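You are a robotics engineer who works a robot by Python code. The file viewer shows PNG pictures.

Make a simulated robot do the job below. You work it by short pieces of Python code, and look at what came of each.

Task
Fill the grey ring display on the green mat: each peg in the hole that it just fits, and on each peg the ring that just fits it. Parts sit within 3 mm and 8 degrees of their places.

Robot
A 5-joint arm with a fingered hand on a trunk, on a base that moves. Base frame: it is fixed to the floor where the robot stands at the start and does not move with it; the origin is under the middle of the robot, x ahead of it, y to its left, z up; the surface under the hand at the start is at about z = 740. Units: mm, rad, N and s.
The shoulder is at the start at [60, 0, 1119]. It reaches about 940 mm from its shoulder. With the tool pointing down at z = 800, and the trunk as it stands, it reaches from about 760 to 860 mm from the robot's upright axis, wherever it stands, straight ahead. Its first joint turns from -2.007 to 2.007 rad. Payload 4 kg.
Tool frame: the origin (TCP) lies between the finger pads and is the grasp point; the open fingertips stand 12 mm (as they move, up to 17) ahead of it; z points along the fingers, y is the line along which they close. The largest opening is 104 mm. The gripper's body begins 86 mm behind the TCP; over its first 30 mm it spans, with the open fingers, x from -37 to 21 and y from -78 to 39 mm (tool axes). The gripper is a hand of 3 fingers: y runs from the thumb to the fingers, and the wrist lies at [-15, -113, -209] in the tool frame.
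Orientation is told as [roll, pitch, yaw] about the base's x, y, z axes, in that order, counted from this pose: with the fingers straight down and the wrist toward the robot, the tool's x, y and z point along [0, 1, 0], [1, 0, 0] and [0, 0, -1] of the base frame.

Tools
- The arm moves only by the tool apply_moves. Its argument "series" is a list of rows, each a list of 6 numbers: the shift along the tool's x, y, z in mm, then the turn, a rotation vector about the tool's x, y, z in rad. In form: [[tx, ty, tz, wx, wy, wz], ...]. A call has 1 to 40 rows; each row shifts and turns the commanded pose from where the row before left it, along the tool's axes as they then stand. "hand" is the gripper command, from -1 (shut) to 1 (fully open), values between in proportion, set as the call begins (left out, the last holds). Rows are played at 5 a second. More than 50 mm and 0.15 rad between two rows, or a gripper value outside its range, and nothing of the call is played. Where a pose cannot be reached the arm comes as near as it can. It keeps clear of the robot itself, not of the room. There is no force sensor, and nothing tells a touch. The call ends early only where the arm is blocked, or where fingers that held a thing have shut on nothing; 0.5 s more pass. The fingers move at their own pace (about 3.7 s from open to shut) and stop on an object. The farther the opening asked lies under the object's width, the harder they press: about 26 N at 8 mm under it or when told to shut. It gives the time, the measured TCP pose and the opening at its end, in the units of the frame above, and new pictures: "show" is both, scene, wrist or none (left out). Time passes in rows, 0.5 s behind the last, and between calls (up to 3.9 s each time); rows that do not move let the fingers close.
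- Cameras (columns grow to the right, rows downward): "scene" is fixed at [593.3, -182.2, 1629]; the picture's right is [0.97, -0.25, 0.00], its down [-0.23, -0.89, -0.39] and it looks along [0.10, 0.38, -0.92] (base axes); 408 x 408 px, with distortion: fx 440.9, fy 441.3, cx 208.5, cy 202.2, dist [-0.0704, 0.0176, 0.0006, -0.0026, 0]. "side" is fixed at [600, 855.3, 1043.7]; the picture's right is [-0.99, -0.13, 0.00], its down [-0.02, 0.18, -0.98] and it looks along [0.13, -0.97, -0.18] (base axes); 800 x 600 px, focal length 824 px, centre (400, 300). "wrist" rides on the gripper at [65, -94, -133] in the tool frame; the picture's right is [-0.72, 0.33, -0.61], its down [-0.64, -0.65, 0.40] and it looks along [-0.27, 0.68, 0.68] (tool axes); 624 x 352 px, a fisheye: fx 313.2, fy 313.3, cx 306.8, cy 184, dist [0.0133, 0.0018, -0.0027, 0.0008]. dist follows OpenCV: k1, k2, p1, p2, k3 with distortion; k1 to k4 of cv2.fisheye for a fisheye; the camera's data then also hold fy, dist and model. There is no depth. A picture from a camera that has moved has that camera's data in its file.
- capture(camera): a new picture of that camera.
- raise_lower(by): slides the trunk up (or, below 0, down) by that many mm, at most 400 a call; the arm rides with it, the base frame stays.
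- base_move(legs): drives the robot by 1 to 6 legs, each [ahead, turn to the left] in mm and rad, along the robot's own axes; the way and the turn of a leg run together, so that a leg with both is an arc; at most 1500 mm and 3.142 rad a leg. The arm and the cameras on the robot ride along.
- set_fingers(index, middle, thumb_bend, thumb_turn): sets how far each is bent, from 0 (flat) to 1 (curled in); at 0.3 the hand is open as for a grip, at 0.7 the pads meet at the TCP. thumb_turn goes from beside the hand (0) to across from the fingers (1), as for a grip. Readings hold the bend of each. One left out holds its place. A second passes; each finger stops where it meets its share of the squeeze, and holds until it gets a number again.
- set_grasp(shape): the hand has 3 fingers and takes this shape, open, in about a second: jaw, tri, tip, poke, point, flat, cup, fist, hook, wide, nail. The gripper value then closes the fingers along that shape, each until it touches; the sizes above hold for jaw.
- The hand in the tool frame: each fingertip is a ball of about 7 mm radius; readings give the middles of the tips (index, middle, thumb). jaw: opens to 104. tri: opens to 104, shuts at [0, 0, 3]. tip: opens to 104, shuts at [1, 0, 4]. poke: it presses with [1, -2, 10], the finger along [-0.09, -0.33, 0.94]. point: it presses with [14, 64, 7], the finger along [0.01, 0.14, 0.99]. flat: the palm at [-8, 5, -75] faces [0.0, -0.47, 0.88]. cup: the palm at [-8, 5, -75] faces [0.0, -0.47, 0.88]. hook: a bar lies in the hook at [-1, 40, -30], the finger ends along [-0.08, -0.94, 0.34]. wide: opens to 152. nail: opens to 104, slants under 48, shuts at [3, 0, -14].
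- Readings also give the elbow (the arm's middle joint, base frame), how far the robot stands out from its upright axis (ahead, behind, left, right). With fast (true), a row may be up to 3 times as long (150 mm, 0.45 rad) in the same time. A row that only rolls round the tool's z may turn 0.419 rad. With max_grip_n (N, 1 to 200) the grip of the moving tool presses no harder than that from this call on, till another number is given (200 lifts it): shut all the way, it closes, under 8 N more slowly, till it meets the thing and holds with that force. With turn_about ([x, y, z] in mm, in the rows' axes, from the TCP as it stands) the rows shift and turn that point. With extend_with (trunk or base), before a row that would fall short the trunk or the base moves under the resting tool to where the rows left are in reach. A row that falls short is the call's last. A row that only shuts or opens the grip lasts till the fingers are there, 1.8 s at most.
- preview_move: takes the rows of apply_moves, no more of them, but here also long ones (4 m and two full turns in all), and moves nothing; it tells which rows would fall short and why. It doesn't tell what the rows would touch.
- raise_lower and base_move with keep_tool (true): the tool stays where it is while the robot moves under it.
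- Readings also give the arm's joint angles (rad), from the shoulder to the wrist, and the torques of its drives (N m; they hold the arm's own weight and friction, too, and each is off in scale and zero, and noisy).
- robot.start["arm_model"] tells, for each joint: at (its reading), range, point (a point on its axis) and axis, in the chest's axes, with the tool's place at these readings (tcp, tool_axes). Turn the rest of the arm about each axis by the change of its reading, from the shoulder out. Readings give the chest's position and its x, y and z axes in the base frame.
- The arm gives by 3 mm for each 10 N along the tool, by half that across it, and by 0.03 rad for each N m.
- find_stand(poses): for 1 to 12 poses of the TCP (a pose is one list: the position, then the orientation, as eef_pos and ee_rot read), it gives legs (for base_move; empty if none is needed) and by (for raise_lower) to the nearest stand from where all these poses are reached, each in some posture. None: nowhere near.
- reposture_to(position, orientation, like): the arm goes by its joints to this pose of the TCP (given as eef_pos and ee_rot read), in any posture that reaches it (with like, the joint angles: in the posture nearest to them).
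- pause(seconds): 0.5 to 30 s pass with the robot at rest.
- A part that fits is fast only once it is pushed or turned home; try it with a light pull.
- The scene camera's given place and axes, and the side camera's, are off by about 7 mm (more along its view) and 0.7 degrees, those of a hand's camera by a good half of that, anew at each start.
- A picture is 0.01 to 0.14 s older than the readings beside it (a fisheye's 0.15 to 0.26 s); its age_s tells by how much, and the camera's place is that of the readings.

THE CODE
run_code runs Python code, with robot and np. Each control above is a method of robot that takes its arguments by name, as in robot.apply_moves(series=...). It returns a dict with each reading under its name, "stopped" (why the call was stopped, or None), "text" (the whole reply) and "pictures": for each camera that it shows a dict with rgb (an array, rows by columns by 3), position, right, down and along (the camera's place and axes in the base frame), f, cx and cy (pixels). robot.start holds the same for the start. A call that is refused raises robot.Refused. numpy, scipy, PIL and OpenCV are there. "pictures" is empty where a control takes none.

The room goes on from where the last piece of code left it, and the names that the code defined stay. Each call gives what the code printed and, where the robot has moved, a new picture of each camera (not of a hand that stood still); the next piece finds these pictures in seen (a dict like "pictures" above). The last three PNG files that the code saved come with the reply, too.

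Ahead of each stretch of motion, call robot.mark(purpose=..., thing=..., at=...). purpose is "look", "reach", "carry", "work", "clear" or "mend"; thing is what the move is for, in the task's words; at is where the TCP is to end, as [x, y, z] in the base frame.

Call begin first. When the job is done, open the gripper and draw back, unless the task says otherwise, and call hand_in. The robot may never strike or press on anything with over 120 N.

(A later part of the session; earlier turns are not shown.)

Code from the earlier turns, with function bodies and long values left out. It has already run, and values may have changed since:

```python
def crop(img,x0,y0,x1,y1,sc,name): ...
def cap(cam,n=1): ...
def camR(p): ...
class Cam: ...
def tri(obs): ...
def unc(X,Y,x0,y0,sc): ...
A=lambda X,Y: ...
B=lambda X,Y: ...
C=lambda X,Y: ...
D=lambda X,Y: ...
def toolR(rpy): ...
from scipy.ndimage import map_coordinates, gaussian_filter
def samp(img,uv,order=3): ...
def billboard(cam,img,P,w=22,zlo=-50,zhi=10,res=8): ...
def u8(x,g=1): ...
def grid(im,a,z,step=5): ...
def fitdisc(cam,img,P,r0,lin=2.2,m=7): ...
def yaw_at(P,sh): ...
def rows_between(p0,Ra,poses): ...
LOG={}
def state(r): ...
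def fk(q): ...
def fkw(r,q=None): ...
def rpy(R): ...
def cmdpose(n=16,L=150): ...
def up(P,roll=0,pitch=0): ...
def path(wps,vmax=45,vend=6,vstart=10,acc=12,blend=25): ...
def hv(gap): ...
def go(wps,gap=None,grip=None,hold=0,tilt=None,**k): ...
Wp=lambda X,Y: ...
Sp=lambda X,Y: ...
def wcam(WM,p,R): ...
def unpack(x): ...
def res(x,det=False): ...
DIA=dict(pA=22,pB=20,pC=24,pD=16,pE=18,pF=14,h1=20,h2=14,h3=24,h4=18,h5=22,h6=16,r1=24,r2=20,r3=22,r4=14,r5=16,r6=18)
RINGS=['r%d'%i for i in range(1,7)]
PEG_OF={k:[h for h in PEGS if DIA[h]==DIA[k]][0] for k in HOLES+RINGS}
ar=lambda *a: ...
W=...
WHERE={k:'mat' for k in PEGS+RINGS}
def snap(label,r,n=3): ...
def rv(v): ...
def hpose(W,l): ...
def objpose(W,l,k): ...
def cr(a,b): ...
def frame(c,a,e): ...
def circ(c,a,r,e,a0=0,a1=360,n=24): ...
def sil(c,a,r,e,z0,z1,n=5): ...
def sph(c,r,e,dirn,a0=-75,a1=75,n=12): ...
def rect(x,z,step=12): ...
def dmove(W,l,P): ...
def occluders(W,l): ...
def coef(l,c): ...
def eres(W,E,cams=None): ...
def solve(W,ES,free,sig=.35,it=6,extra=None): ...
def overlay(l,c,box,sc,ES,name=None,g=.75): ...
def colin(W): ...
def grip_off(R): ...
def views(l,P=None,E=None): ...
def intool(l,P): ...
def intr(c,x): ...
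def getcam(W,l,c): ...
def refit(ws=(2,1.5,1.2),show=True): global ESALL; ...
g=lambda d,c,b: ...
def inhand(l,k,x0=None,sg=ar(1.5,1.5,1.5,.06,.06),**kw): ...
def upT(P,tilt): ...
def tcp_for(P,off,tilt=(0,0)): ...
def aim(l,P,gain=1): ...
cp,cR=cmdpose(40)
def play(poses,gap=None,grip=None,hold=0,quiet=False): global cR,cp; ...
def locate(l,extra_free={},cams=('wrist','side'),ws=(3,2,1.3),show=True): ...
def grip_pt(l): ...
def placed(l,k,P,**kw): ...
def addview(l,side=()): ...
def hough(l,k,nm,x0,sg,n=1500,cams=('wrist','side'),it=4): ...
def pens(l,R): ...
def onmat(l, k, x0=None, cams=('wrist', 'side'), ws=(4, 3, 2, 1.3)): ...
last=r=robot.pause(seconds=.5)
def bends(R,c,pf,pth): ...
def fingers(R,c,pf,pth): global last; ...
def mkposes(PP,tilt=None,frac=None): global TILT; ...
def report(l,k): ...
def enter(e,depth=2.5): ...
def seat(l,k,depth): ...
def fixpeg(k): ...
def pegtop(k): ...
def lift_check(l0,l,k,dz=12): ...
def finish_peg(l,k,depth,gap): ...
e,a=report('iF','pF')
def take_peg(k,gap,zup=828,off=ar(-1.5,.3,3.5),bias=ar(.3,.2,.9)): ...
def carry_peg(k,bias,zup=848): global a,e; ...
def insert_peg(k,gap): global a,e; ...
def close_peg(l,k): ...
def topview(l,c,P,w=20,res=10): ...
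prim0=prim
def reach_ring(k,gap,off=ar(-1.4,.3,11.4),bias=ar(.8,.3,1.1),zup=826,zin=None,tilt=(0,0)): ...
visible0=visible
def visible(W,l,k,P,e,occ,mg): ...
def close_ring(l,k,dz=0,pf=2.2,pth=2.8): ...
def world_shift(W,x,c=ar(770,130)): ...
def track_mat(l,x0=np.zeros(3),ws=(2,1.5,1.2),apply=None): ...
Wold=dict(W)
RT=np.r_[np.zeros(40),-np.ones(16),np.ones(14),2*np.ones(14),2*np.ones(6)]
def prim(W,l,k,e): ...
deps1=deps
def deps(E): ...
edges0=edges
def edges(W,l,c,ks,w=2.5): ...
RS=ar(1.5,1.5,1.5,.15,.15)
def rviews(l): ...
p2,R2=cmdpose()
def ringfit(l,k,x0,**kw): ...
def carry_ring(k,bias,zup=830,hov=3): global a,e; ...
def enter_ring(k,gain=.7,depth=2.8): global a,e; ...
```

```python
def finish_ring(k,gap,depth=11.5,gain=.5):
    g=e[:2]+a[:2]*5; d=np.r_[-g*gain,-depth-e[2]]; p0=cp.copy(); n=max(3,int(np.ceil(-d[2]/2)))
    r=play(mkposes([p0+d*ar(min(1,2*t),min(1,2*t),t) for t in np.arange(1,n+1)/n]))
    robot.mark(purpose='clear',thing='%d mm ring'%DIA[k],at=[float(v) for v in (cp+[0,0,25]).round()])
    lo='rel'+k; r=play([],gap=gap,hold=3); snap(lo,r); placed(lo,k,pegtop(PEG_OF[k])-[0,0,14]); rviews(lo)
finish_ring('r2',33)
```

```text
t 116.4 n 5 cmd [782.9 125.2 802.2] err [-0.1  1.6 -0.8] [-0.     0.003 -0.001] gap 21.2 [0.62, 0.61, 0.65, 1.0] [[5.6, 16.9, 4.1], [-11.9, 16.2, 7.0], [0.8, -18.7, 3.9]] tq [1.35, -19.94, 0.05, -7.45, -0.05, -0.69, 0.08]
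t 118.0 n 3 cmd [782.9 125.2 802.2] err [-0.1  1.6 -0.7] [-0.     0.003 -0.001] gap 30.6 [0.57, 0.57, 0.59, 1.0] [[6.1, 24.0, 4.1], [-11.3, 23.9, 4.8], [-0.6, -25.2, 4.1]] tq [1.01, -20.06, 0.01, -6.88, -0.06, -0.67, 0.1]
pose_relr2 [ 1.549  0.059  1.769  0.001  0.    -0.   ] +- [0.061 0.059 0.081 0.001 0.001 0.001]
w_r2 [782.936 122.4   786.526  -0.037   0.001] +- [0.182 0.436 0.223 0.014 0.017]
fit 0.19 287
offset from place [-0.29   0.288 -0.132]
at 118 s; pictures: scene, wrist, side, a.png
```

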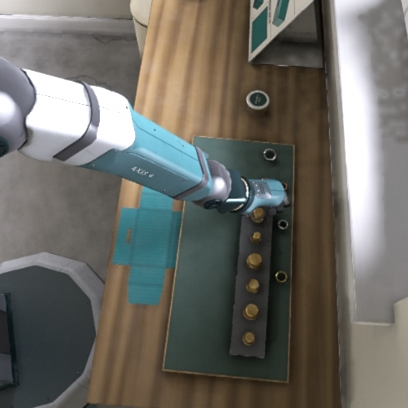

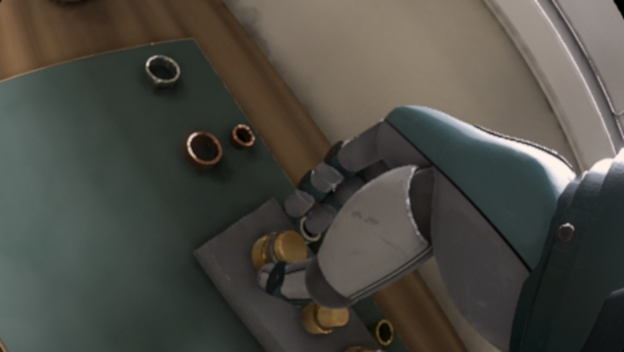

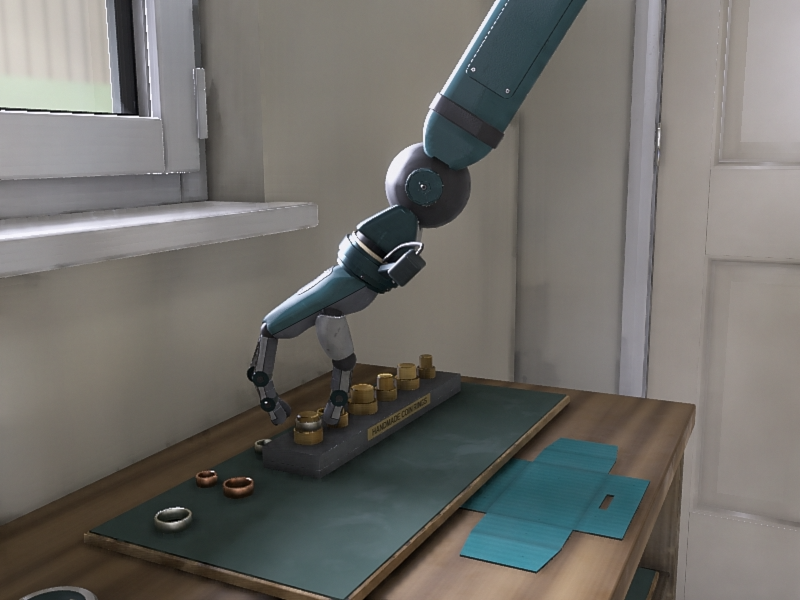

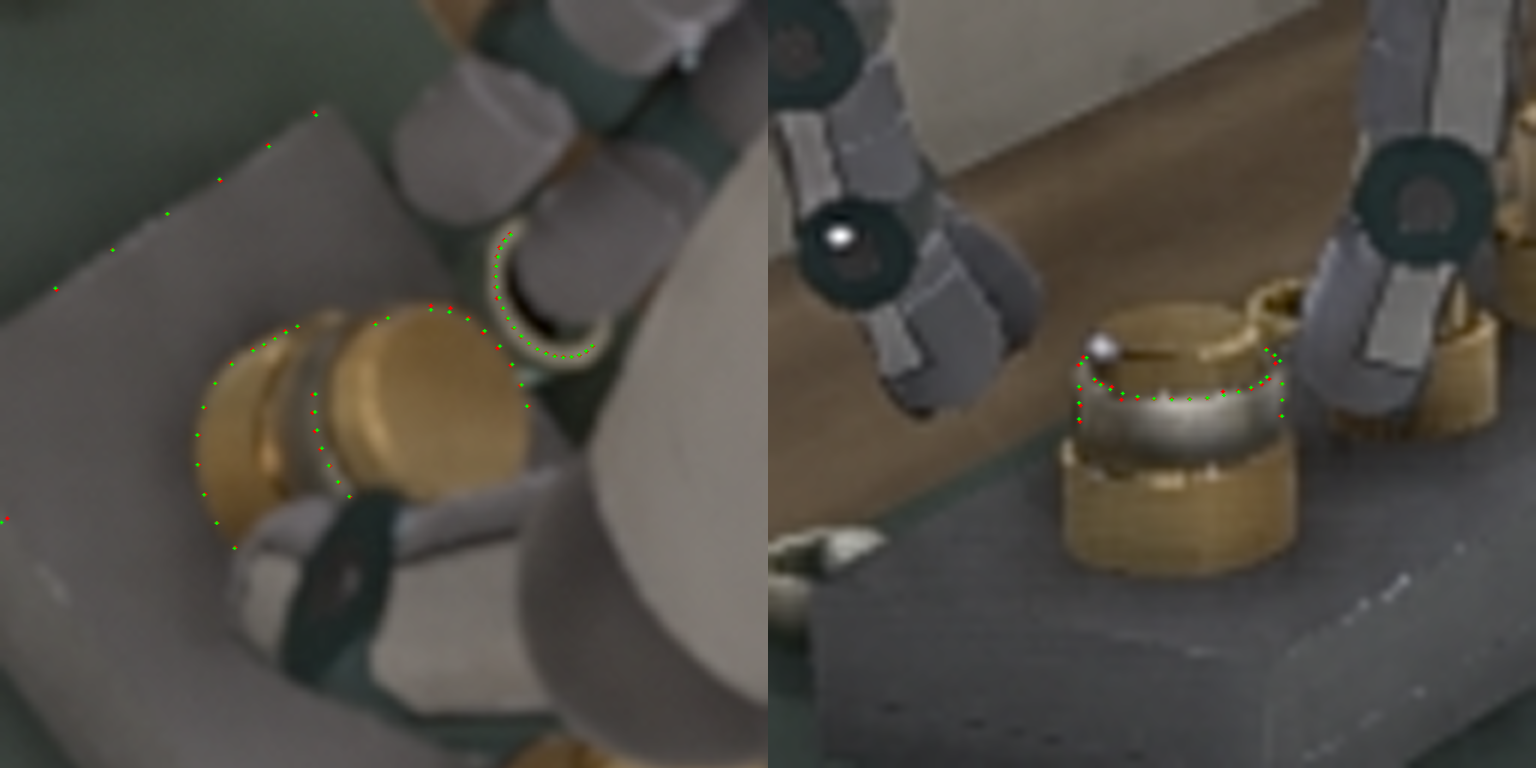

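```python
def upd_mat(l):
    xm,E=track_mat(l)
    if abs(xm[2])>.0012 or np.hypot(*xm[:2])>.3: W.update(world_shift(W,xm)); print('world updated')
def fixring(k): W['w_'+k][3:]=0
fixring('r2'); upd_mat('relr2')
def ringloc(l,k):
    locate(l,{k:(W[k].copy(),.3)}); c=intool(l,[*W[k],W['zm'][0]]); print('ring in tool',c); rviews(l); return c
def over_ring(k,gap,off,h=23,bias=ar(1.0,.3,1.2),zup=826,zin=812):
    T=tcp_for([*W[k],W['zm'][0]],[off[0],off[1],h])-bias
    robot.mark(purpose='reach',thing='%d mm ring'%DIA[k],at=[float(v) for v in (T-[0,0,h-13]).round()])
    r=go([[cp[0],cp[1],zup],[T[0],T[1],zin],T],vmax=30,vstart=6,vend=3,acc=5,blend=14,hold=3,tilt=[0,0],gap=gap,grip=8)
    snap('ov'+k,r); return ringloc('ov'+k,k)
def down_ring(k,off,l0=None,gain=.7):
    l0=l0 or 'ov'+k; c=intool(l0,[*W[k],W['zm'][0]]); d=(c-off)*ar(gain,gain,1)
    r=go([cp+cR@d],vmax=4,vstart=3,vend=1.5,acc=1.5,hold=3); snap('at'+k,r); return ringloc('at'+k,k)
off=ar(-1.0,-1.0,13.2)
c=over_ring('r4',24,off); print(intool('ovr4',[*W['r3'],W['zm'][0]]))
```

```text
mat shift [-0.165  0.272] 0.041 deg; fit 0.1
world updated
t 120.7 n 13 cmd [862.4 182.9 774.4] err [ 0.2  1.2 -0.9] [-0.001  0.    -0.   ] gap 25.1 [0.61, 0.61, 0.6, 1.0] [[6.5, 18.9, 3.8], [-11.3, 19.3, 3.3], [-0.2, -20.4, 3.0]] tq [0.82, -23.2, 0.58, -8.03, -0.08, -0.75, 0.05]
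pose_ovr4 [ 0.471  0.821  0.874  0.001  0.004 -0.   ] +- [0.082 0.055 0.162 0.002 0.002 0.001]
r4 [862.595 182.337] +- [0.091 0.088]
fit 0.22 166
ring in tool [-1.435 -0.308 22.673]
[ 17.077 -33.66   22.832]
at 121 s; pictures: scene, wrist, side, a.png
```

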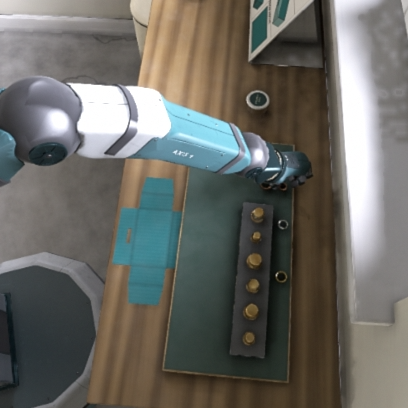

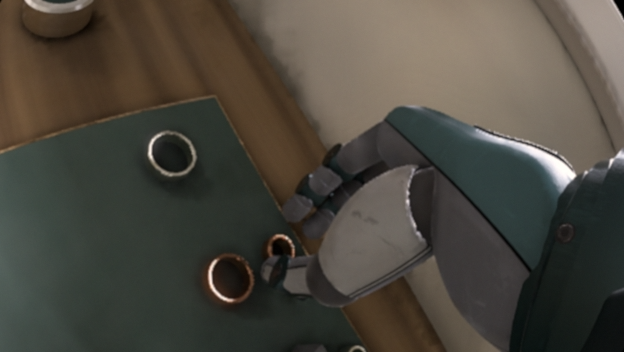

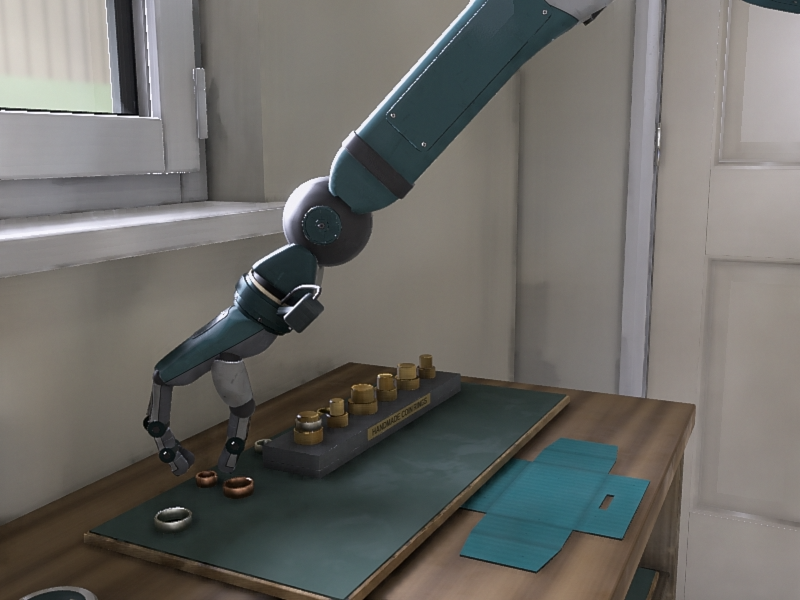

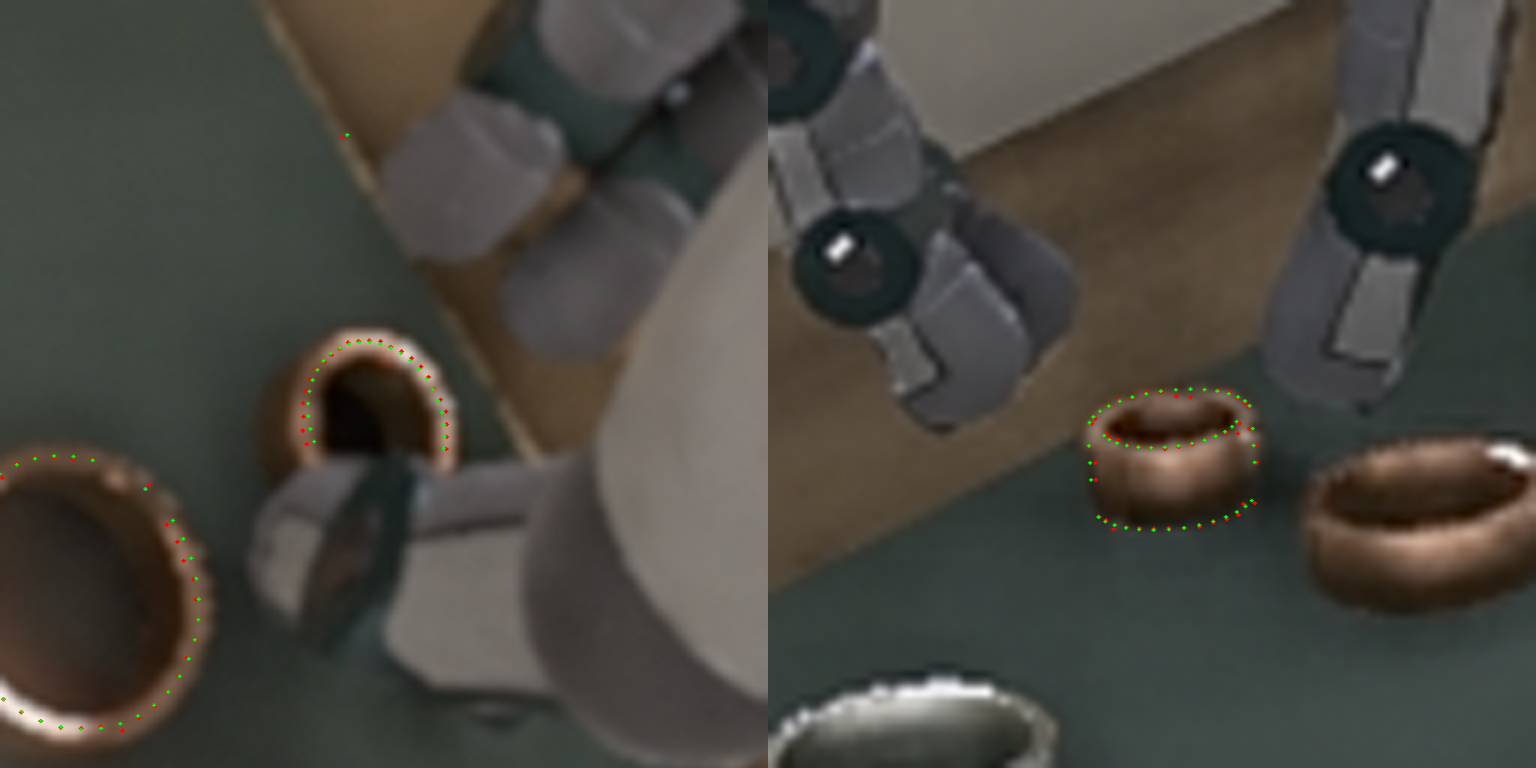

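```python
def close_ring(l,k,pf=2.2,pth=2.6):
    R_=DIA[k]/2+2.15; x0=np.r_[intool(l,[*W[k],W['zm'][0]]),0,0]
    r=fingers(R_,x0[:2]+[.1,.9],pf,pth); l='g'+k
    snap(l,r); inhand(l,k,x0,sg=RS); rviews(l); pens(l,R_); print(x0)
c=down_ring('r4',off)
if last['joint torques'][5]<-.55 and 12.4<c[2]<13.9 and abs(c[0]+1.4)<1.2: close_ring('atr4','r4')
```

```text
t 122.0 n 6 cmd [862.9 182.7 764.9] err [-0.3  0.  -0.3] [-0.002  0.     0.   ] gap 25.1 [0.61, 0.61, 0.6, 1.0] [[6.5, 18.9, 3.8], [-11.3, 19.3, 3.3], [-0.2, -20.4, 3.0]] tq [1.59, -23.47, -0.07, -7.57, -0.05, -0.71, 0.08]
pose_atr4 [1.012 0.026 1.735 0.    0.003 0.002] +- [0.09  0.045 0.169 0.002 0.002 0.001]
r4 [862.754 182.312] +- [0.085 0.086]
fit 0.2 171
ring in tool [-0.304 -1.166 14.065]
at 122 s; pictures: scene, wrist, side, a.png
```

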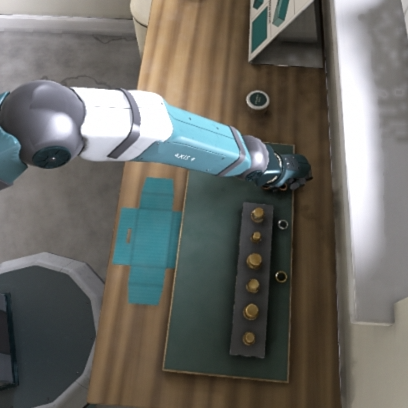

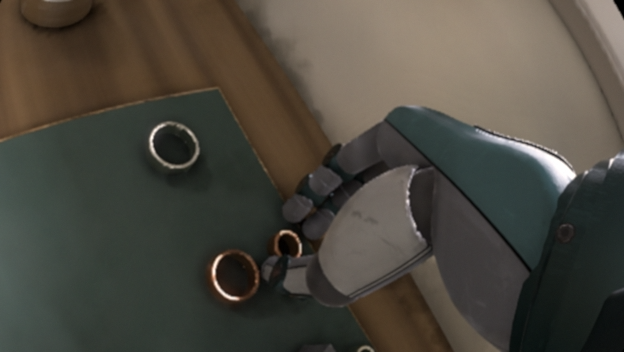

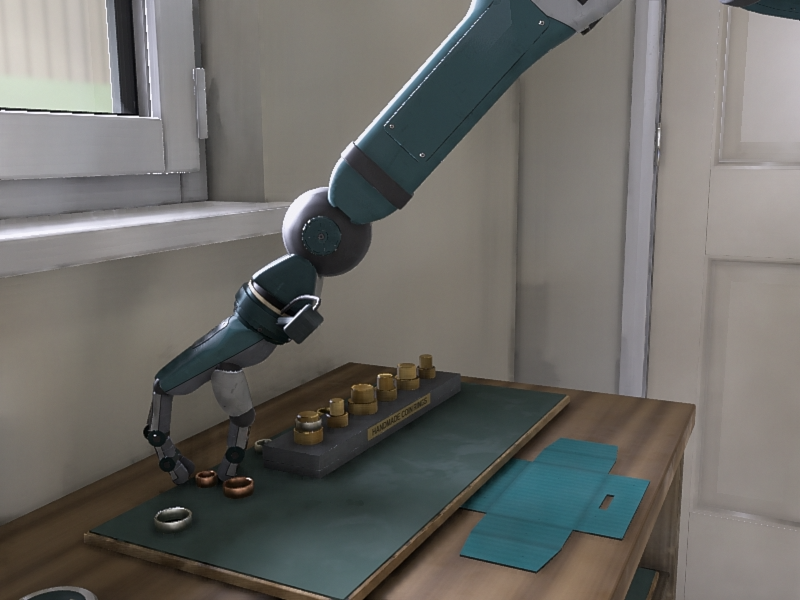

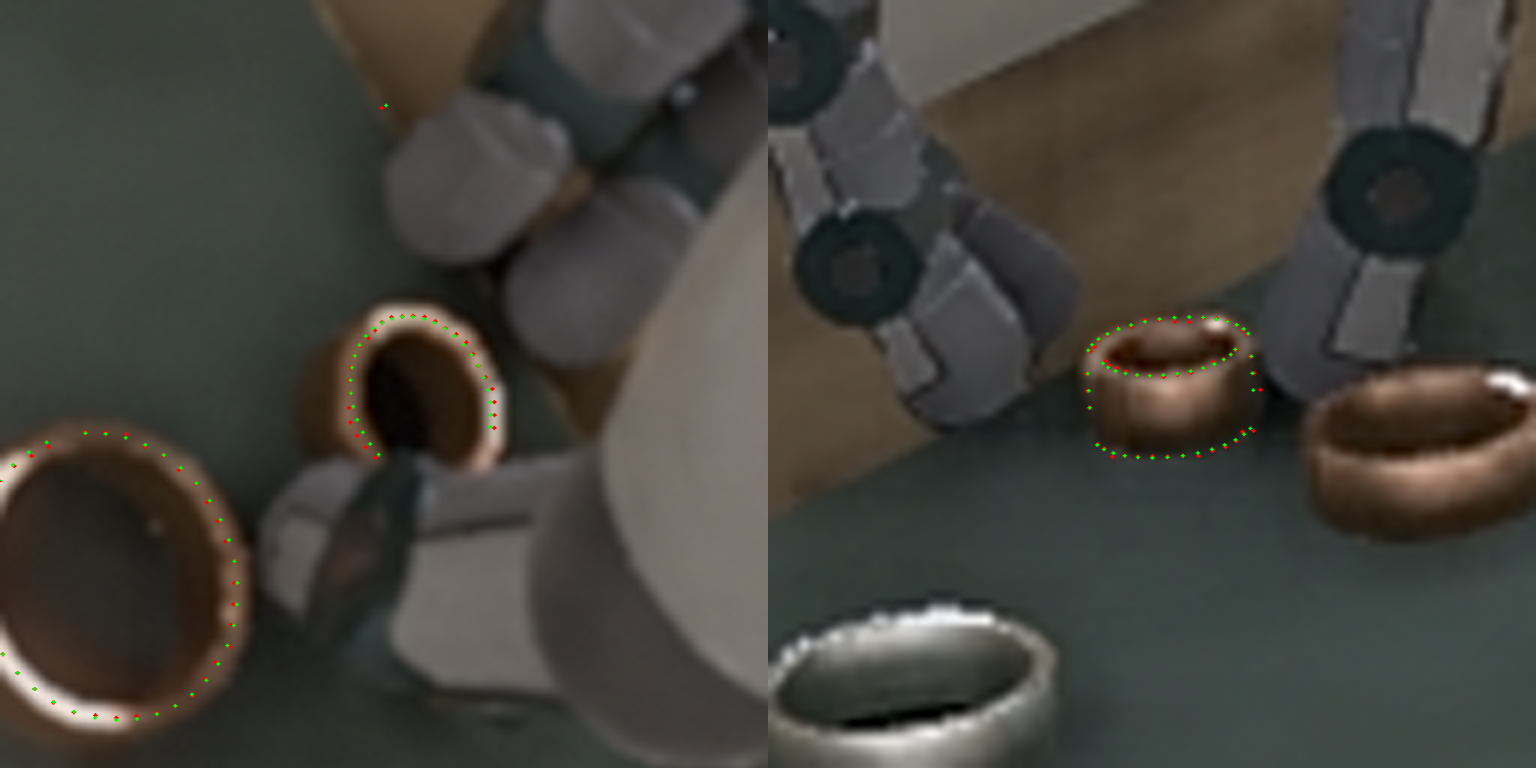

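```python
c=down_ring('r4',ar(-1.2,-1.1,13.2),'atr4')
if last['joint torques'][5]<-.55 and 12.2<c[2]<13.9: close_ring('atr4','r4')
```

```text
t 122.9 n 4 cmd [862.8 183.3 764.1] err [ 0.9 -0.1 -1.2] [-0.001  0.    -0.001] gap 25.1 [0.61, 0.61, 0.6, 1.0] [[6.5, 18.9, 3.8], [-11.3, 19.3, 3.3], [-0.2, -20.4, 3.0]] tq [1.32, -22.87, 0.16, -7.64, 0.01, -0.66, 0.13]
pose_atr4 [ 1.523  0.448  1.61  -0.002  0.003  0.001] +- [0.105 0.044 0.181 0.002 0.002 0.001]
r4 [862.684 182.385] +- [0.086 0.088]
fit 0.21 165
ring in tool [-1.207 -1.724 13.08 ]
t 124.2 want y [ 10.9   8.7 -15.5] got [[5.9, 13.0, 3.3], [-11.1, 11.1, 4.5], [-0.2, -17.5, 3.2]] [0.66, 0.67, 0.64, 1.0] 14.6 None tq [0.99, -23.14, 0.3, -7.37, -0.1, -0.65, 0.12]
pose_gr4 [ 1.536  0.473  1.621 -0.002  0.002  0.001] +- [0.109 0.045 0.19  0.002 0.003 0.001]
hand_gr4 [-1.562 -0.312 12.709  0.018 -0.023] +- [0.179 0.226 0.237 0.012 0.016]
fit 0.23 157
height 9.2 pen 0.6 angle 62
height 7.8 pen 0.8 angle 130
height 9.9 pen 0.3 angle -86
[-1.207 -1.724 13.08   0.     0.   ]
at 124 s; pictures: scene, wrist, side, a.png
```

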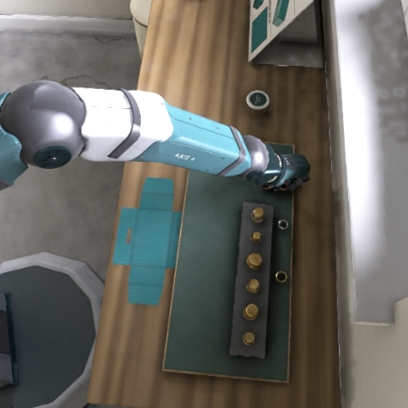

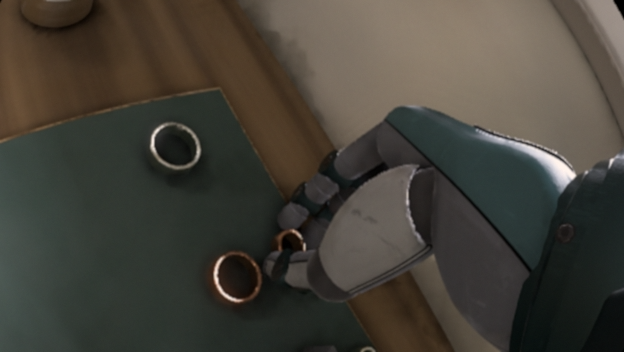

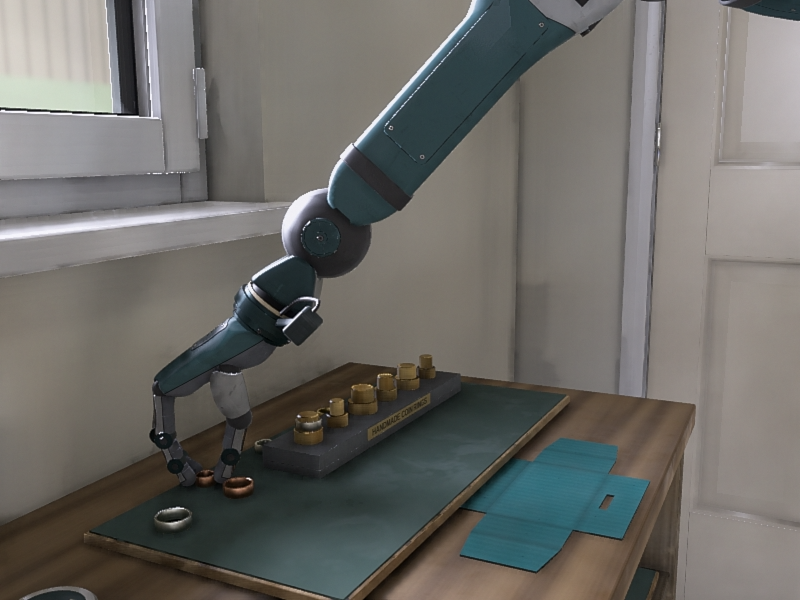

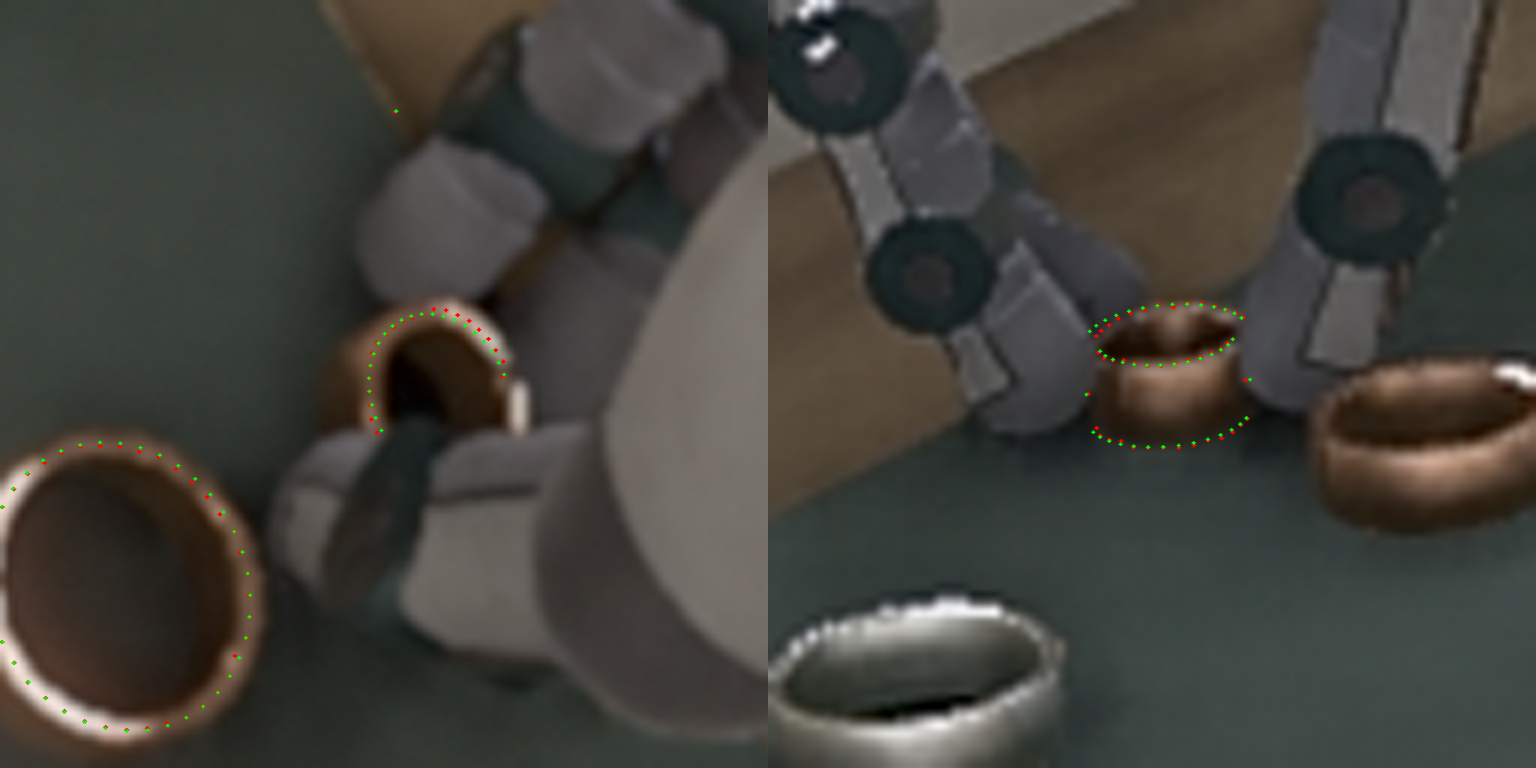

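```python
def lift_ring(k):
    P=pegtop(PEG_OF[k]); robot.mark(purpose='carry',thing='%d mm ring'%DIA[k],at=[float(v) for v in (P+[0,2,15]).round()])
    r=go([cp+[0,0,12]],vmax=6,vstart=2.5,acc=2,vend=5,hold=3); l='l'+k
    snap(l,r); inhand(l,k,W['hand_g'+k],sg=RS); rviews(l); d=W['hand_'+l]-W['hand_g'+k]
    EE=[e for e in LOG[l]['E'] if e['k']==k]; n=sum(e['ok'].sum() for e in EE); m=np.median(np.abs(np.concatenate([eres(W,e) for e in EE]))); print('change',d,n,m)
    return abs(d[2])<1.5 and m<.35 and n>40 and np.abs(W['hand_'+l][3:]).max()<.12 and not r['stopped']
if lift_ring('r4'): carry_ring('r4',ar(.6,.3,1.2))
```

```text
t 125.5 n 6 cmd [862.8 183.3 776.1] err [ 0.5  1.5 -0.1] [-0.001  0.    -0.001] gap 12.6 [0.66, 0.68, 0.65, 1.0] [[6.6, 11.3, 4.4], [-9.8, 10.3, 3.7], [0.0, -16.2, 2.4]] tq [1.17, -22.83, -0.01, -7.69, -0.08, -0.64, 0.02]
pose_lr4 [ 1.448  0.508  2.138 -0.004  0.001  0.   ] +- [0.11  0.066 0.212 0.002 0.003 0.001]
hand_lr4 [-0.928 -1.001 13.1    0.019 -0.043] +- [0.752 0.746 0.356 0.077 0.065]
fit 0.28 109
change [ 0.634 -0.689  0.39   0.001 -0.02 ] 18 0.5375284892307399
at 126 s; pictures: scene, wrist, side, a.png
```

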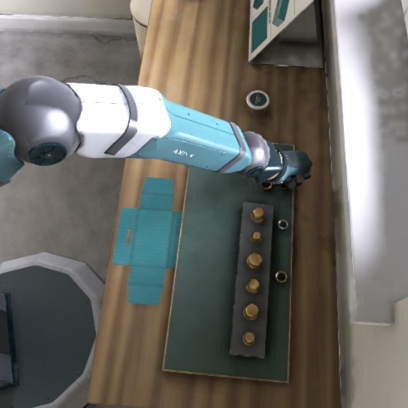

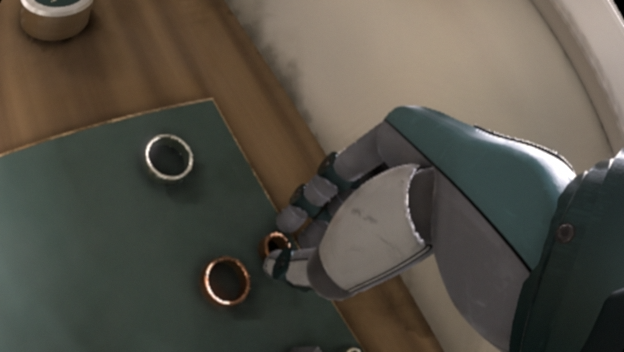

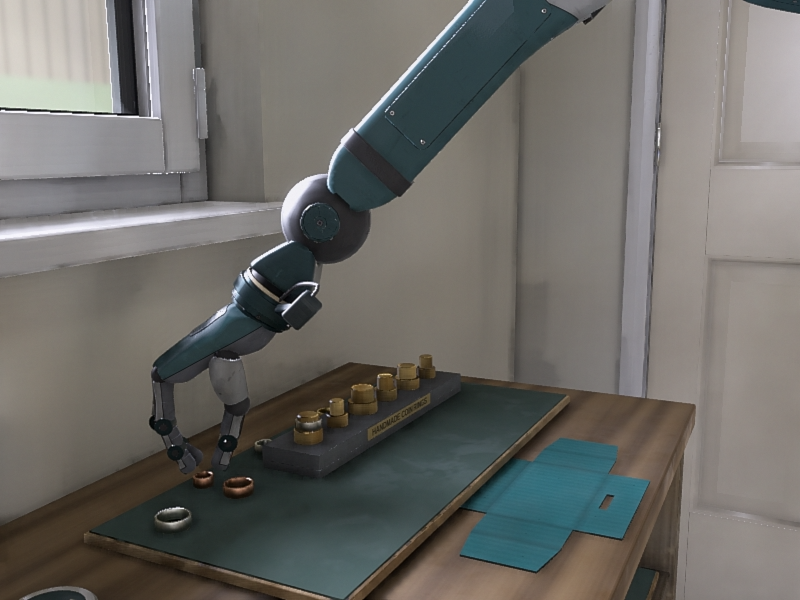

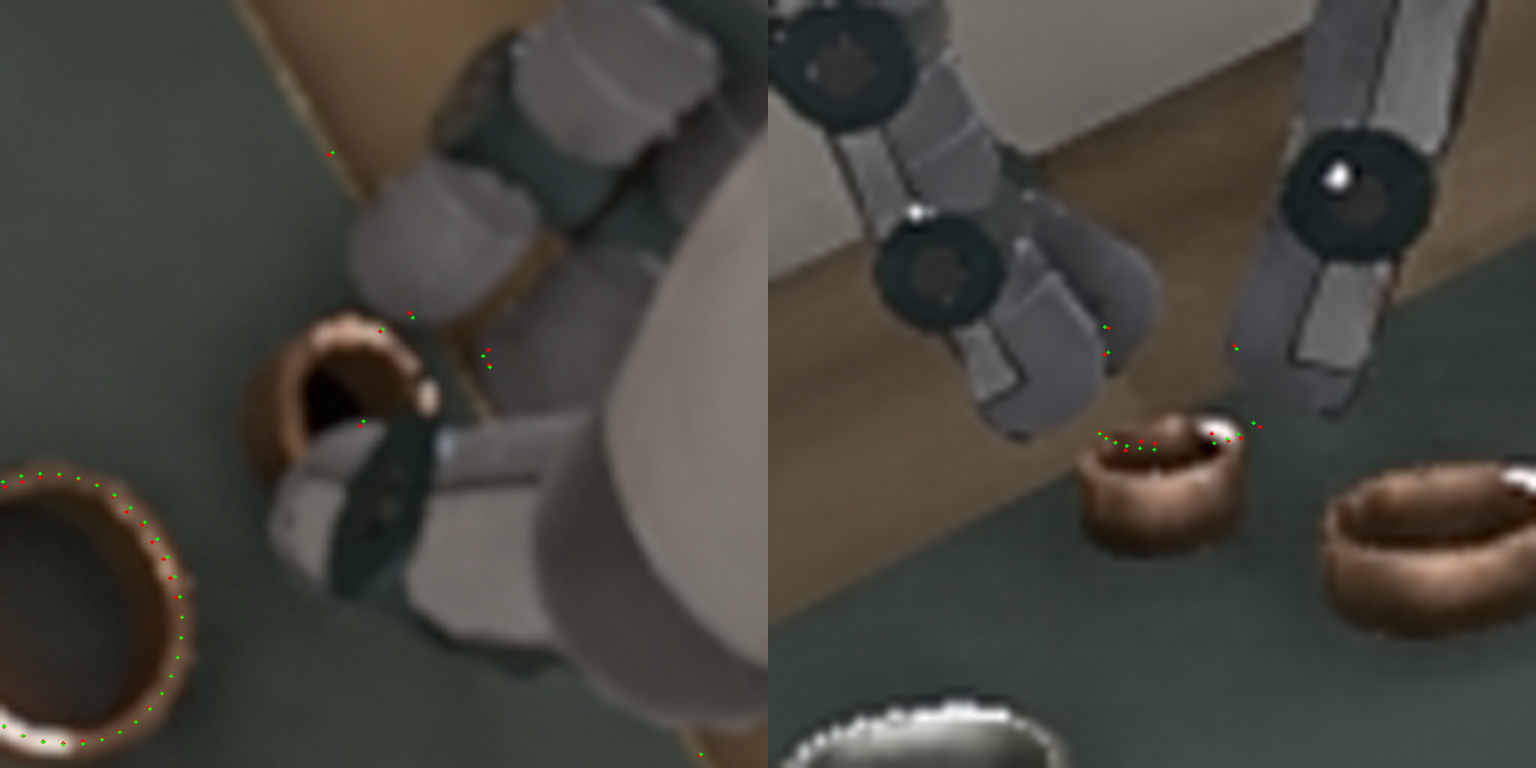

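```python
WHERE['r4']='mat'; LOG['lr4']['where']['r4']='mat'; old=W['r4'].copy(); W['r4']=W['r4']+[1.8,1.5]
locate('lr4',{'r4':(None,3)},ws=(3,2.5,2,1.3)); print(W['r4']-old,intool('lr4',[*W['r4'],W['zm'][0]])); rviews('lr4')
robot.mark(purpose='mend',thing='14 mm ring',at=[864,185,765])
r=play([],gap=23,grip=5,hold=1)
c=down_ring('r4',ar(-1.6,-.2,12.6),'lr4',gain=.9)
```

```text
pose_lr4 [ 1.469  0.444  1.956 -0.002  0.003 -0.   ] +- [0.107 0.063 0.2   0.002 0.003 0.001]
r4 [864.965 184.13 ] +- [0.101 0.094]
fit 0.28 160
[2.281 1.745] [ 0.376  0.773 25.416]
t 126.3 n 1 cmd [862.8 183.3 776.1] err [ 0.5  1.5 -0.2] [-0.001  0.    -0.001] gap 20.9 [0.61, 0.61, 0.62, 1.0] [[5.5, 18.2, 4.0], [-10.6, 19.5, 3.9], [0.4, -19.9, 2.9]] tq [0.89, -22.84, -0.41, -8.17, -0.11, -0.69, 0.11]
t 127.8 n 7 cmd [863.6 185.1 763.3] err [ 0.8 -0.  -0.4] [ 0.001  0.004 -0.   ] gap 21.2 [0.61, 0.61, 0.62, 1.0] [[5.5, 18.2, 4.0], [-10.6, 19.5, 3.9], [0.4, -19.9, 2.9]] tq [1.35, -22.53, 0.52, -7.23, 0.0, -0.47, 0.1]
pose_atr4 [ 1.145 -0.002  2.046 -0.003  0.001 -0.002] +- [0.11  0.045 0.183 0.002 0.002 0.001]
r4 [865.149 183.613] +- [0.089 0.098]
fit 0.3 165
ring in tool [-1.525  0.348 12.696]
at 128 s; pictures: scene, wrist, side, a.png
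```

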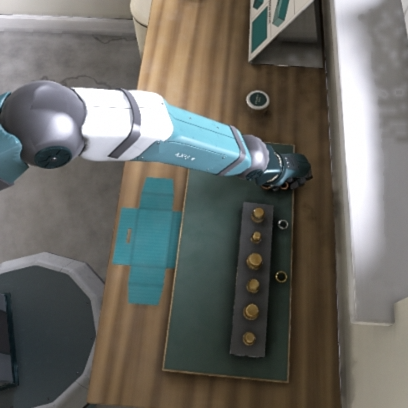

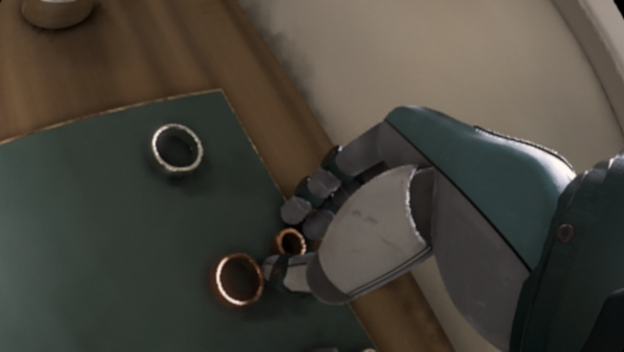

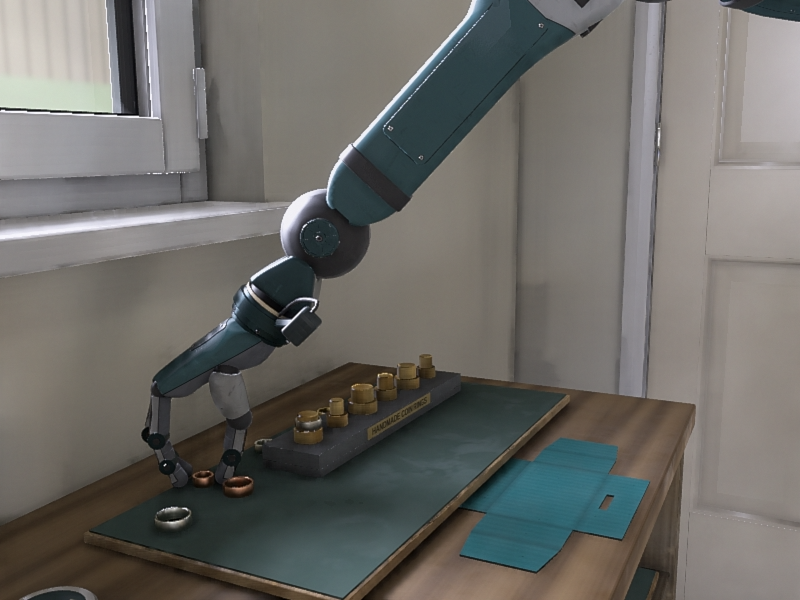

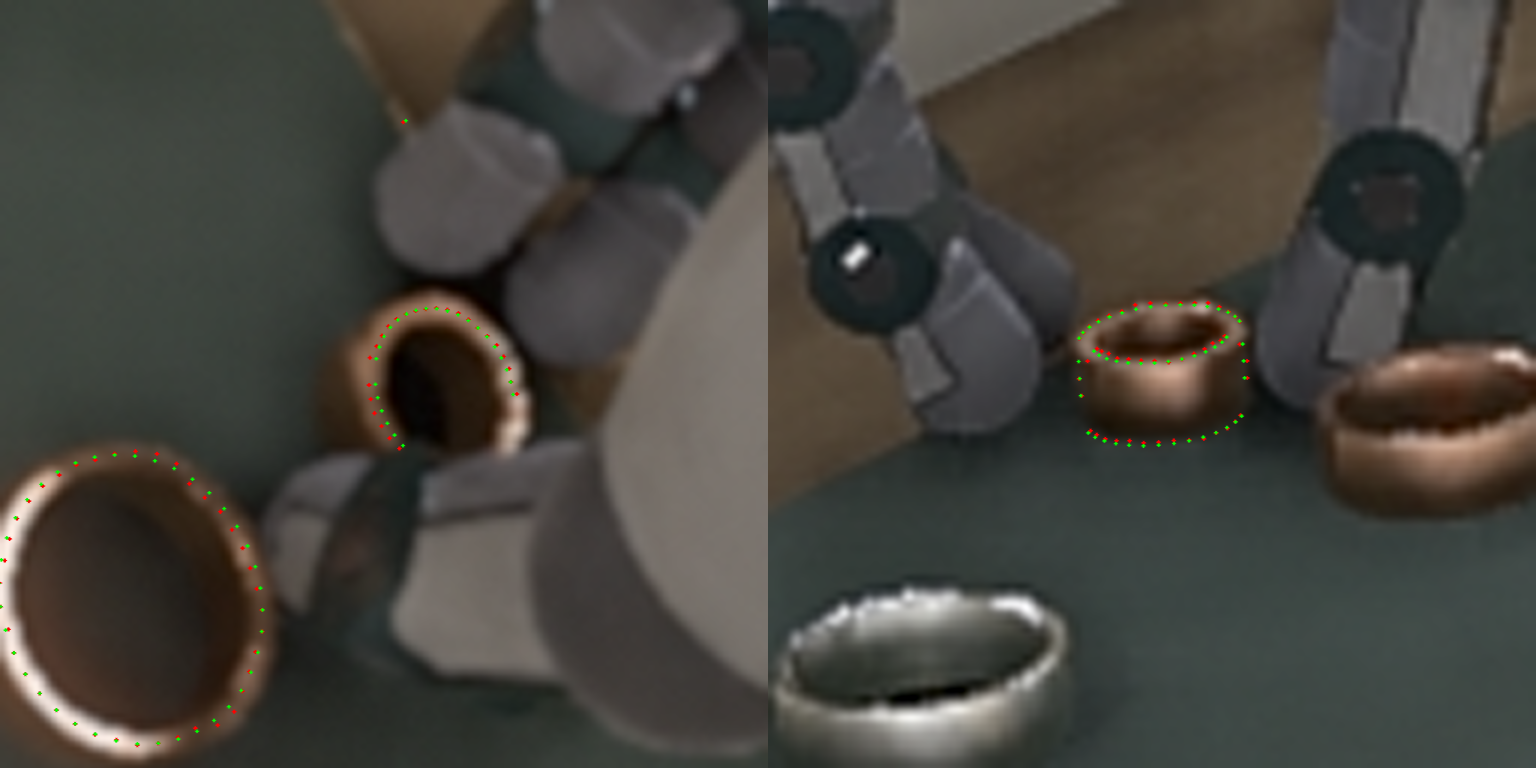

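```python
def close_ring(l,k,pf=1.3,pth=1.9,cy=.3):
    global last
    R_=DIA[k]/2+2.15; x0=np.r_[intool(l,[*W[k],W['zm'][0]]),0,0]
    r=fingers(R_,x0[:2]+[0,cy],pf,pth); l='g'+k
    last=r=robot.pause(seconds=.5); print(r['fingertips'],r['joint torques'])
    snap(l,r); inhand(l,k,x0,sg=RS); rviews(l); pens(l,R_); print(x0)
close_ring('atr4','r4')
```

```text
t 129.1 want y [ 13.2  11.8 -14.7] got [[6.0, 13.0, 3.8], [-11.2, 13.5, 3.7], [0.5, -16.8, 3.7]] [0.66, 0.65, 0.64, 1.0] 15.0 None tq [1.27, -21.67, 0.45, -7.87, -0.06, -0.5, 0.05]
[[4.8, 13.1, 3.6], [-11.0, 12.1, 4.2], [0.5, -16.8, 3.7]] [1.17, -22.18, 0.15, -7.17, -0.12, -0.54, 0.07]
pose_gr4 [ 1.498  0.121  1.678 -0.004  0.    -0.001] +- [0.114 0.048 0.195 0.002 0.003 0.001]
hand_gr4 [-1.632  0.267 11.65  -0.006 -0.052] +- [0.183 0.22  0.242 0.012 0.015]
fit 0.27 156
height 7.3 pen 1.2 angle 64
height 6.9 pen 0.6 angle 127
height 8.8 pen 0.6 angle -83
[-1.525  0.348 12.696  0.     0.   ]
at 130 s; pictures: scene, wrist, side, a.png
```

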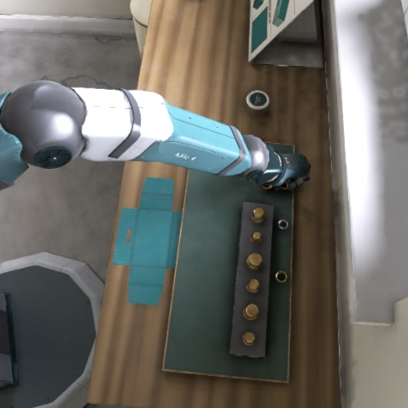

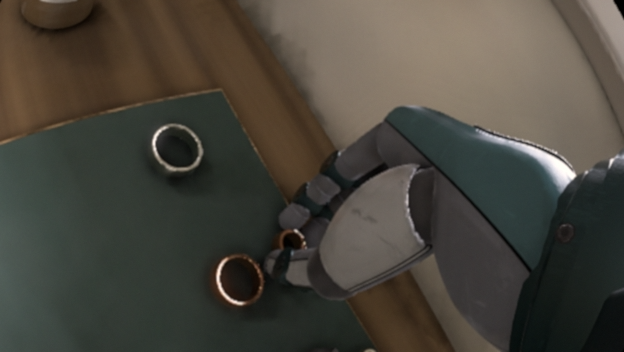

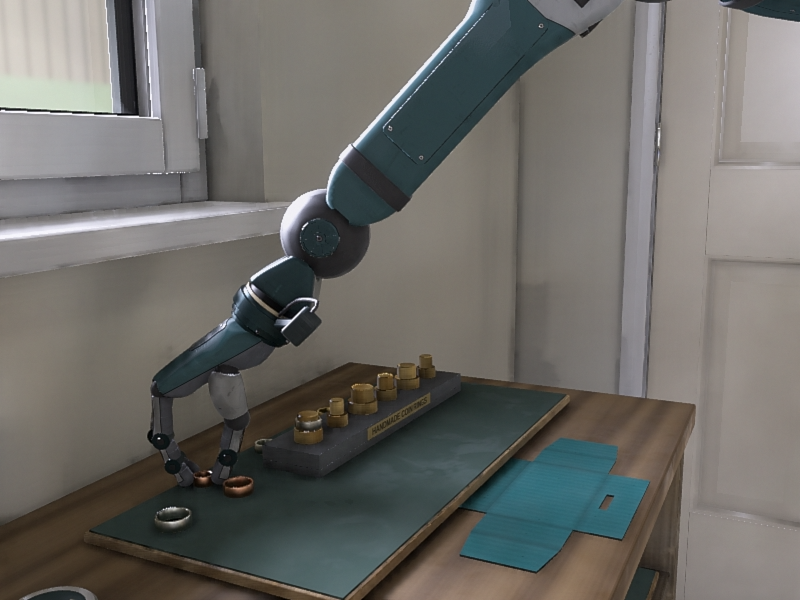

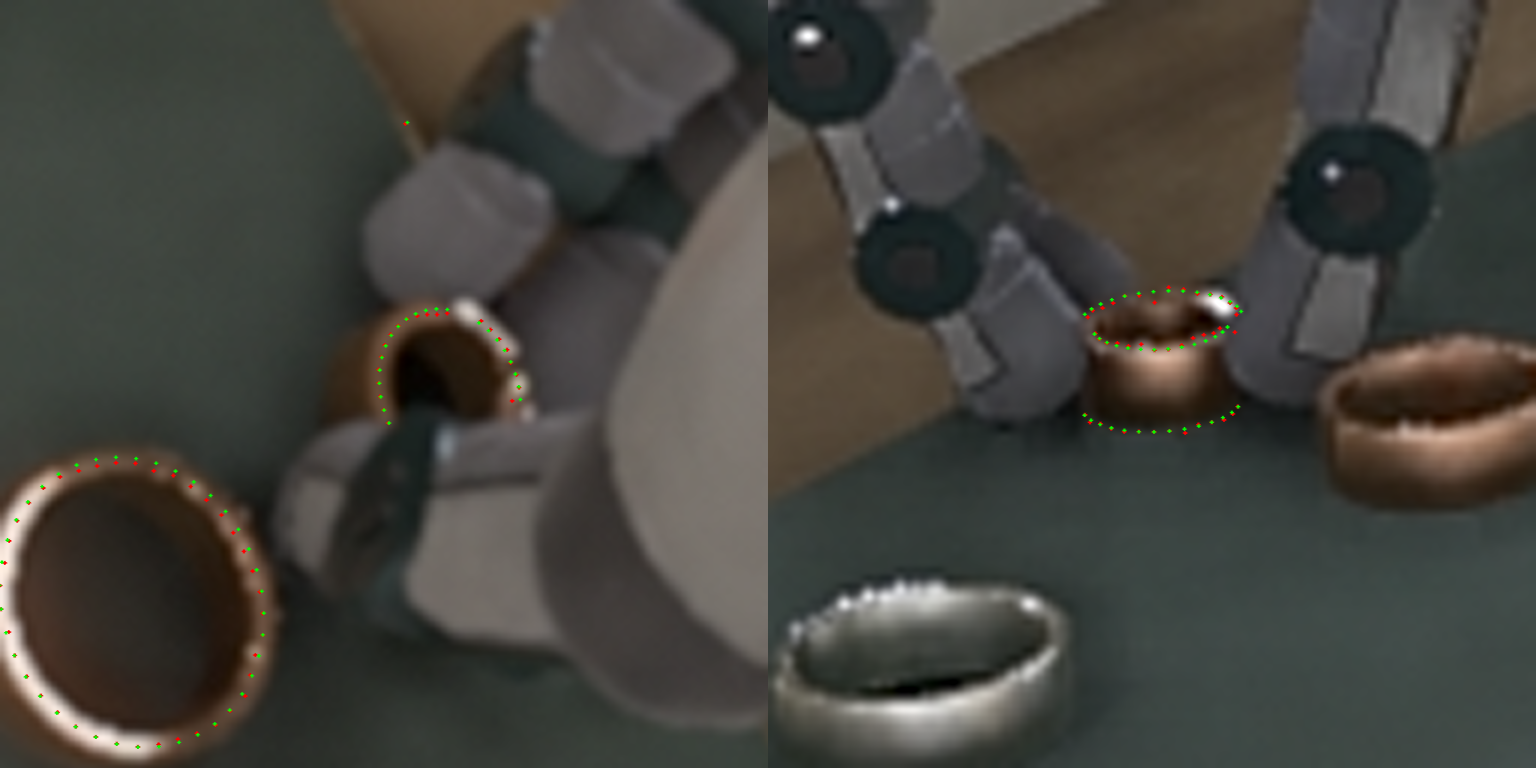

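```python
def lift_ring(k):
    P=pegtop(PEG_OF[k]); robot.mark(purpose='carry',thing='%d mm ring'%DIA[k],at=[float(v) for v in (P+[0,2,15]).round()])
    r=go([cp+[0,0,9]],vmax=4,vstart=1,acc=1,vend=4,hold=3); l='l'+k
    snap(l,r); inhand(l,k,W['hand_g'+k],sg=RS); rviews(l); d=W['hand_'+l]-W['hand_g'+k]; pens(l,DIA[k]/2+2.15)
    EE=[e for e in LOG[l]['E'] if e['k']==k]; n=sum(e['ok'].sum() for e in EE); m=np.median(np.abs(np.concatenate([eres(W,e) for e in EE]))); print('change',d,n,m)
    return abs(d[2])<1.5 and m<.38 and n>40 and np.abs(W['hand_'+l][3:]).max()<.12 and not r['stopped']
if lift_ring('r4'): carry_ring('r4',ar(.6,.3,1.2))
```

```text
t 131.5 n 7 cmd [863.6 185.1 772.3] err [ 0.6  0.7 -0.7] [ 0.001  0.002 -0.   ] gap 15.0 [0.64, 0.66, 0.64, 1.0] [[5.9, 14.6, 4.8], [-10.7, 12.7, 3.7], [0.2, -15.1, 2.6]] tq [1.29, -22.99, -0.16, -7.98, -0.07, -0.73, 0.09]
pose_lr4 [ 1.228  0.252  1.757 -0.001  0.001 -0.001] +- [0.111 0.055 0.195 0.002 0.003 0.001]
hand_lr4 [-0.231  1.167 12.52  -0.009  0.035] +- [0.176 0.208 0.239 0.011 0.015]
fit 0.2 154
height 8.1 pen 1.4 angle 65
height 9.3 pen 0.7 angle 133
height 9.3 pen 0.7 angle -88
change [ 1.402  0.901  0.87  -0.003  0.086] 64 0.20017216470268134
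t 134.8 n 16 cmd [763.   76.2 815. ] err [ 0.7  1.7 -0.4] [ 0.     0.005 -0.003] gap 14.4 [0.66, 0.66, 0.64, 1.0] [[6.3, 13.6, 2.8], [-10.7, 12.7, 3.7], [0.2, -15.1, 2.6]] tq [0.73, -19.29, 0.65, -6.71, -0.08, -0.69, 0.11]
pose_hr4 [ 0.898  0.526  1.253  0.003  0.002 -0.001] +- [0.066 0.069 0.09  0.001 0.001 0.   ]
hand_hr4 [ 2.037  0.049 12.356 -0.243  0.059] +- [0.198 0.176 0.143 0.013 0.013]
w_pF [765.022  76.121 760.728  -0.     -0.   ] +- [0.069 0.091 0.078 0.    0.   ]
fit 0.2 359
>> underside minus mouth [-0.59  2.51  3.19] axis [ 0.016 -0.232]
at 135 s; pictures: scene, wrist, side, a.png
```

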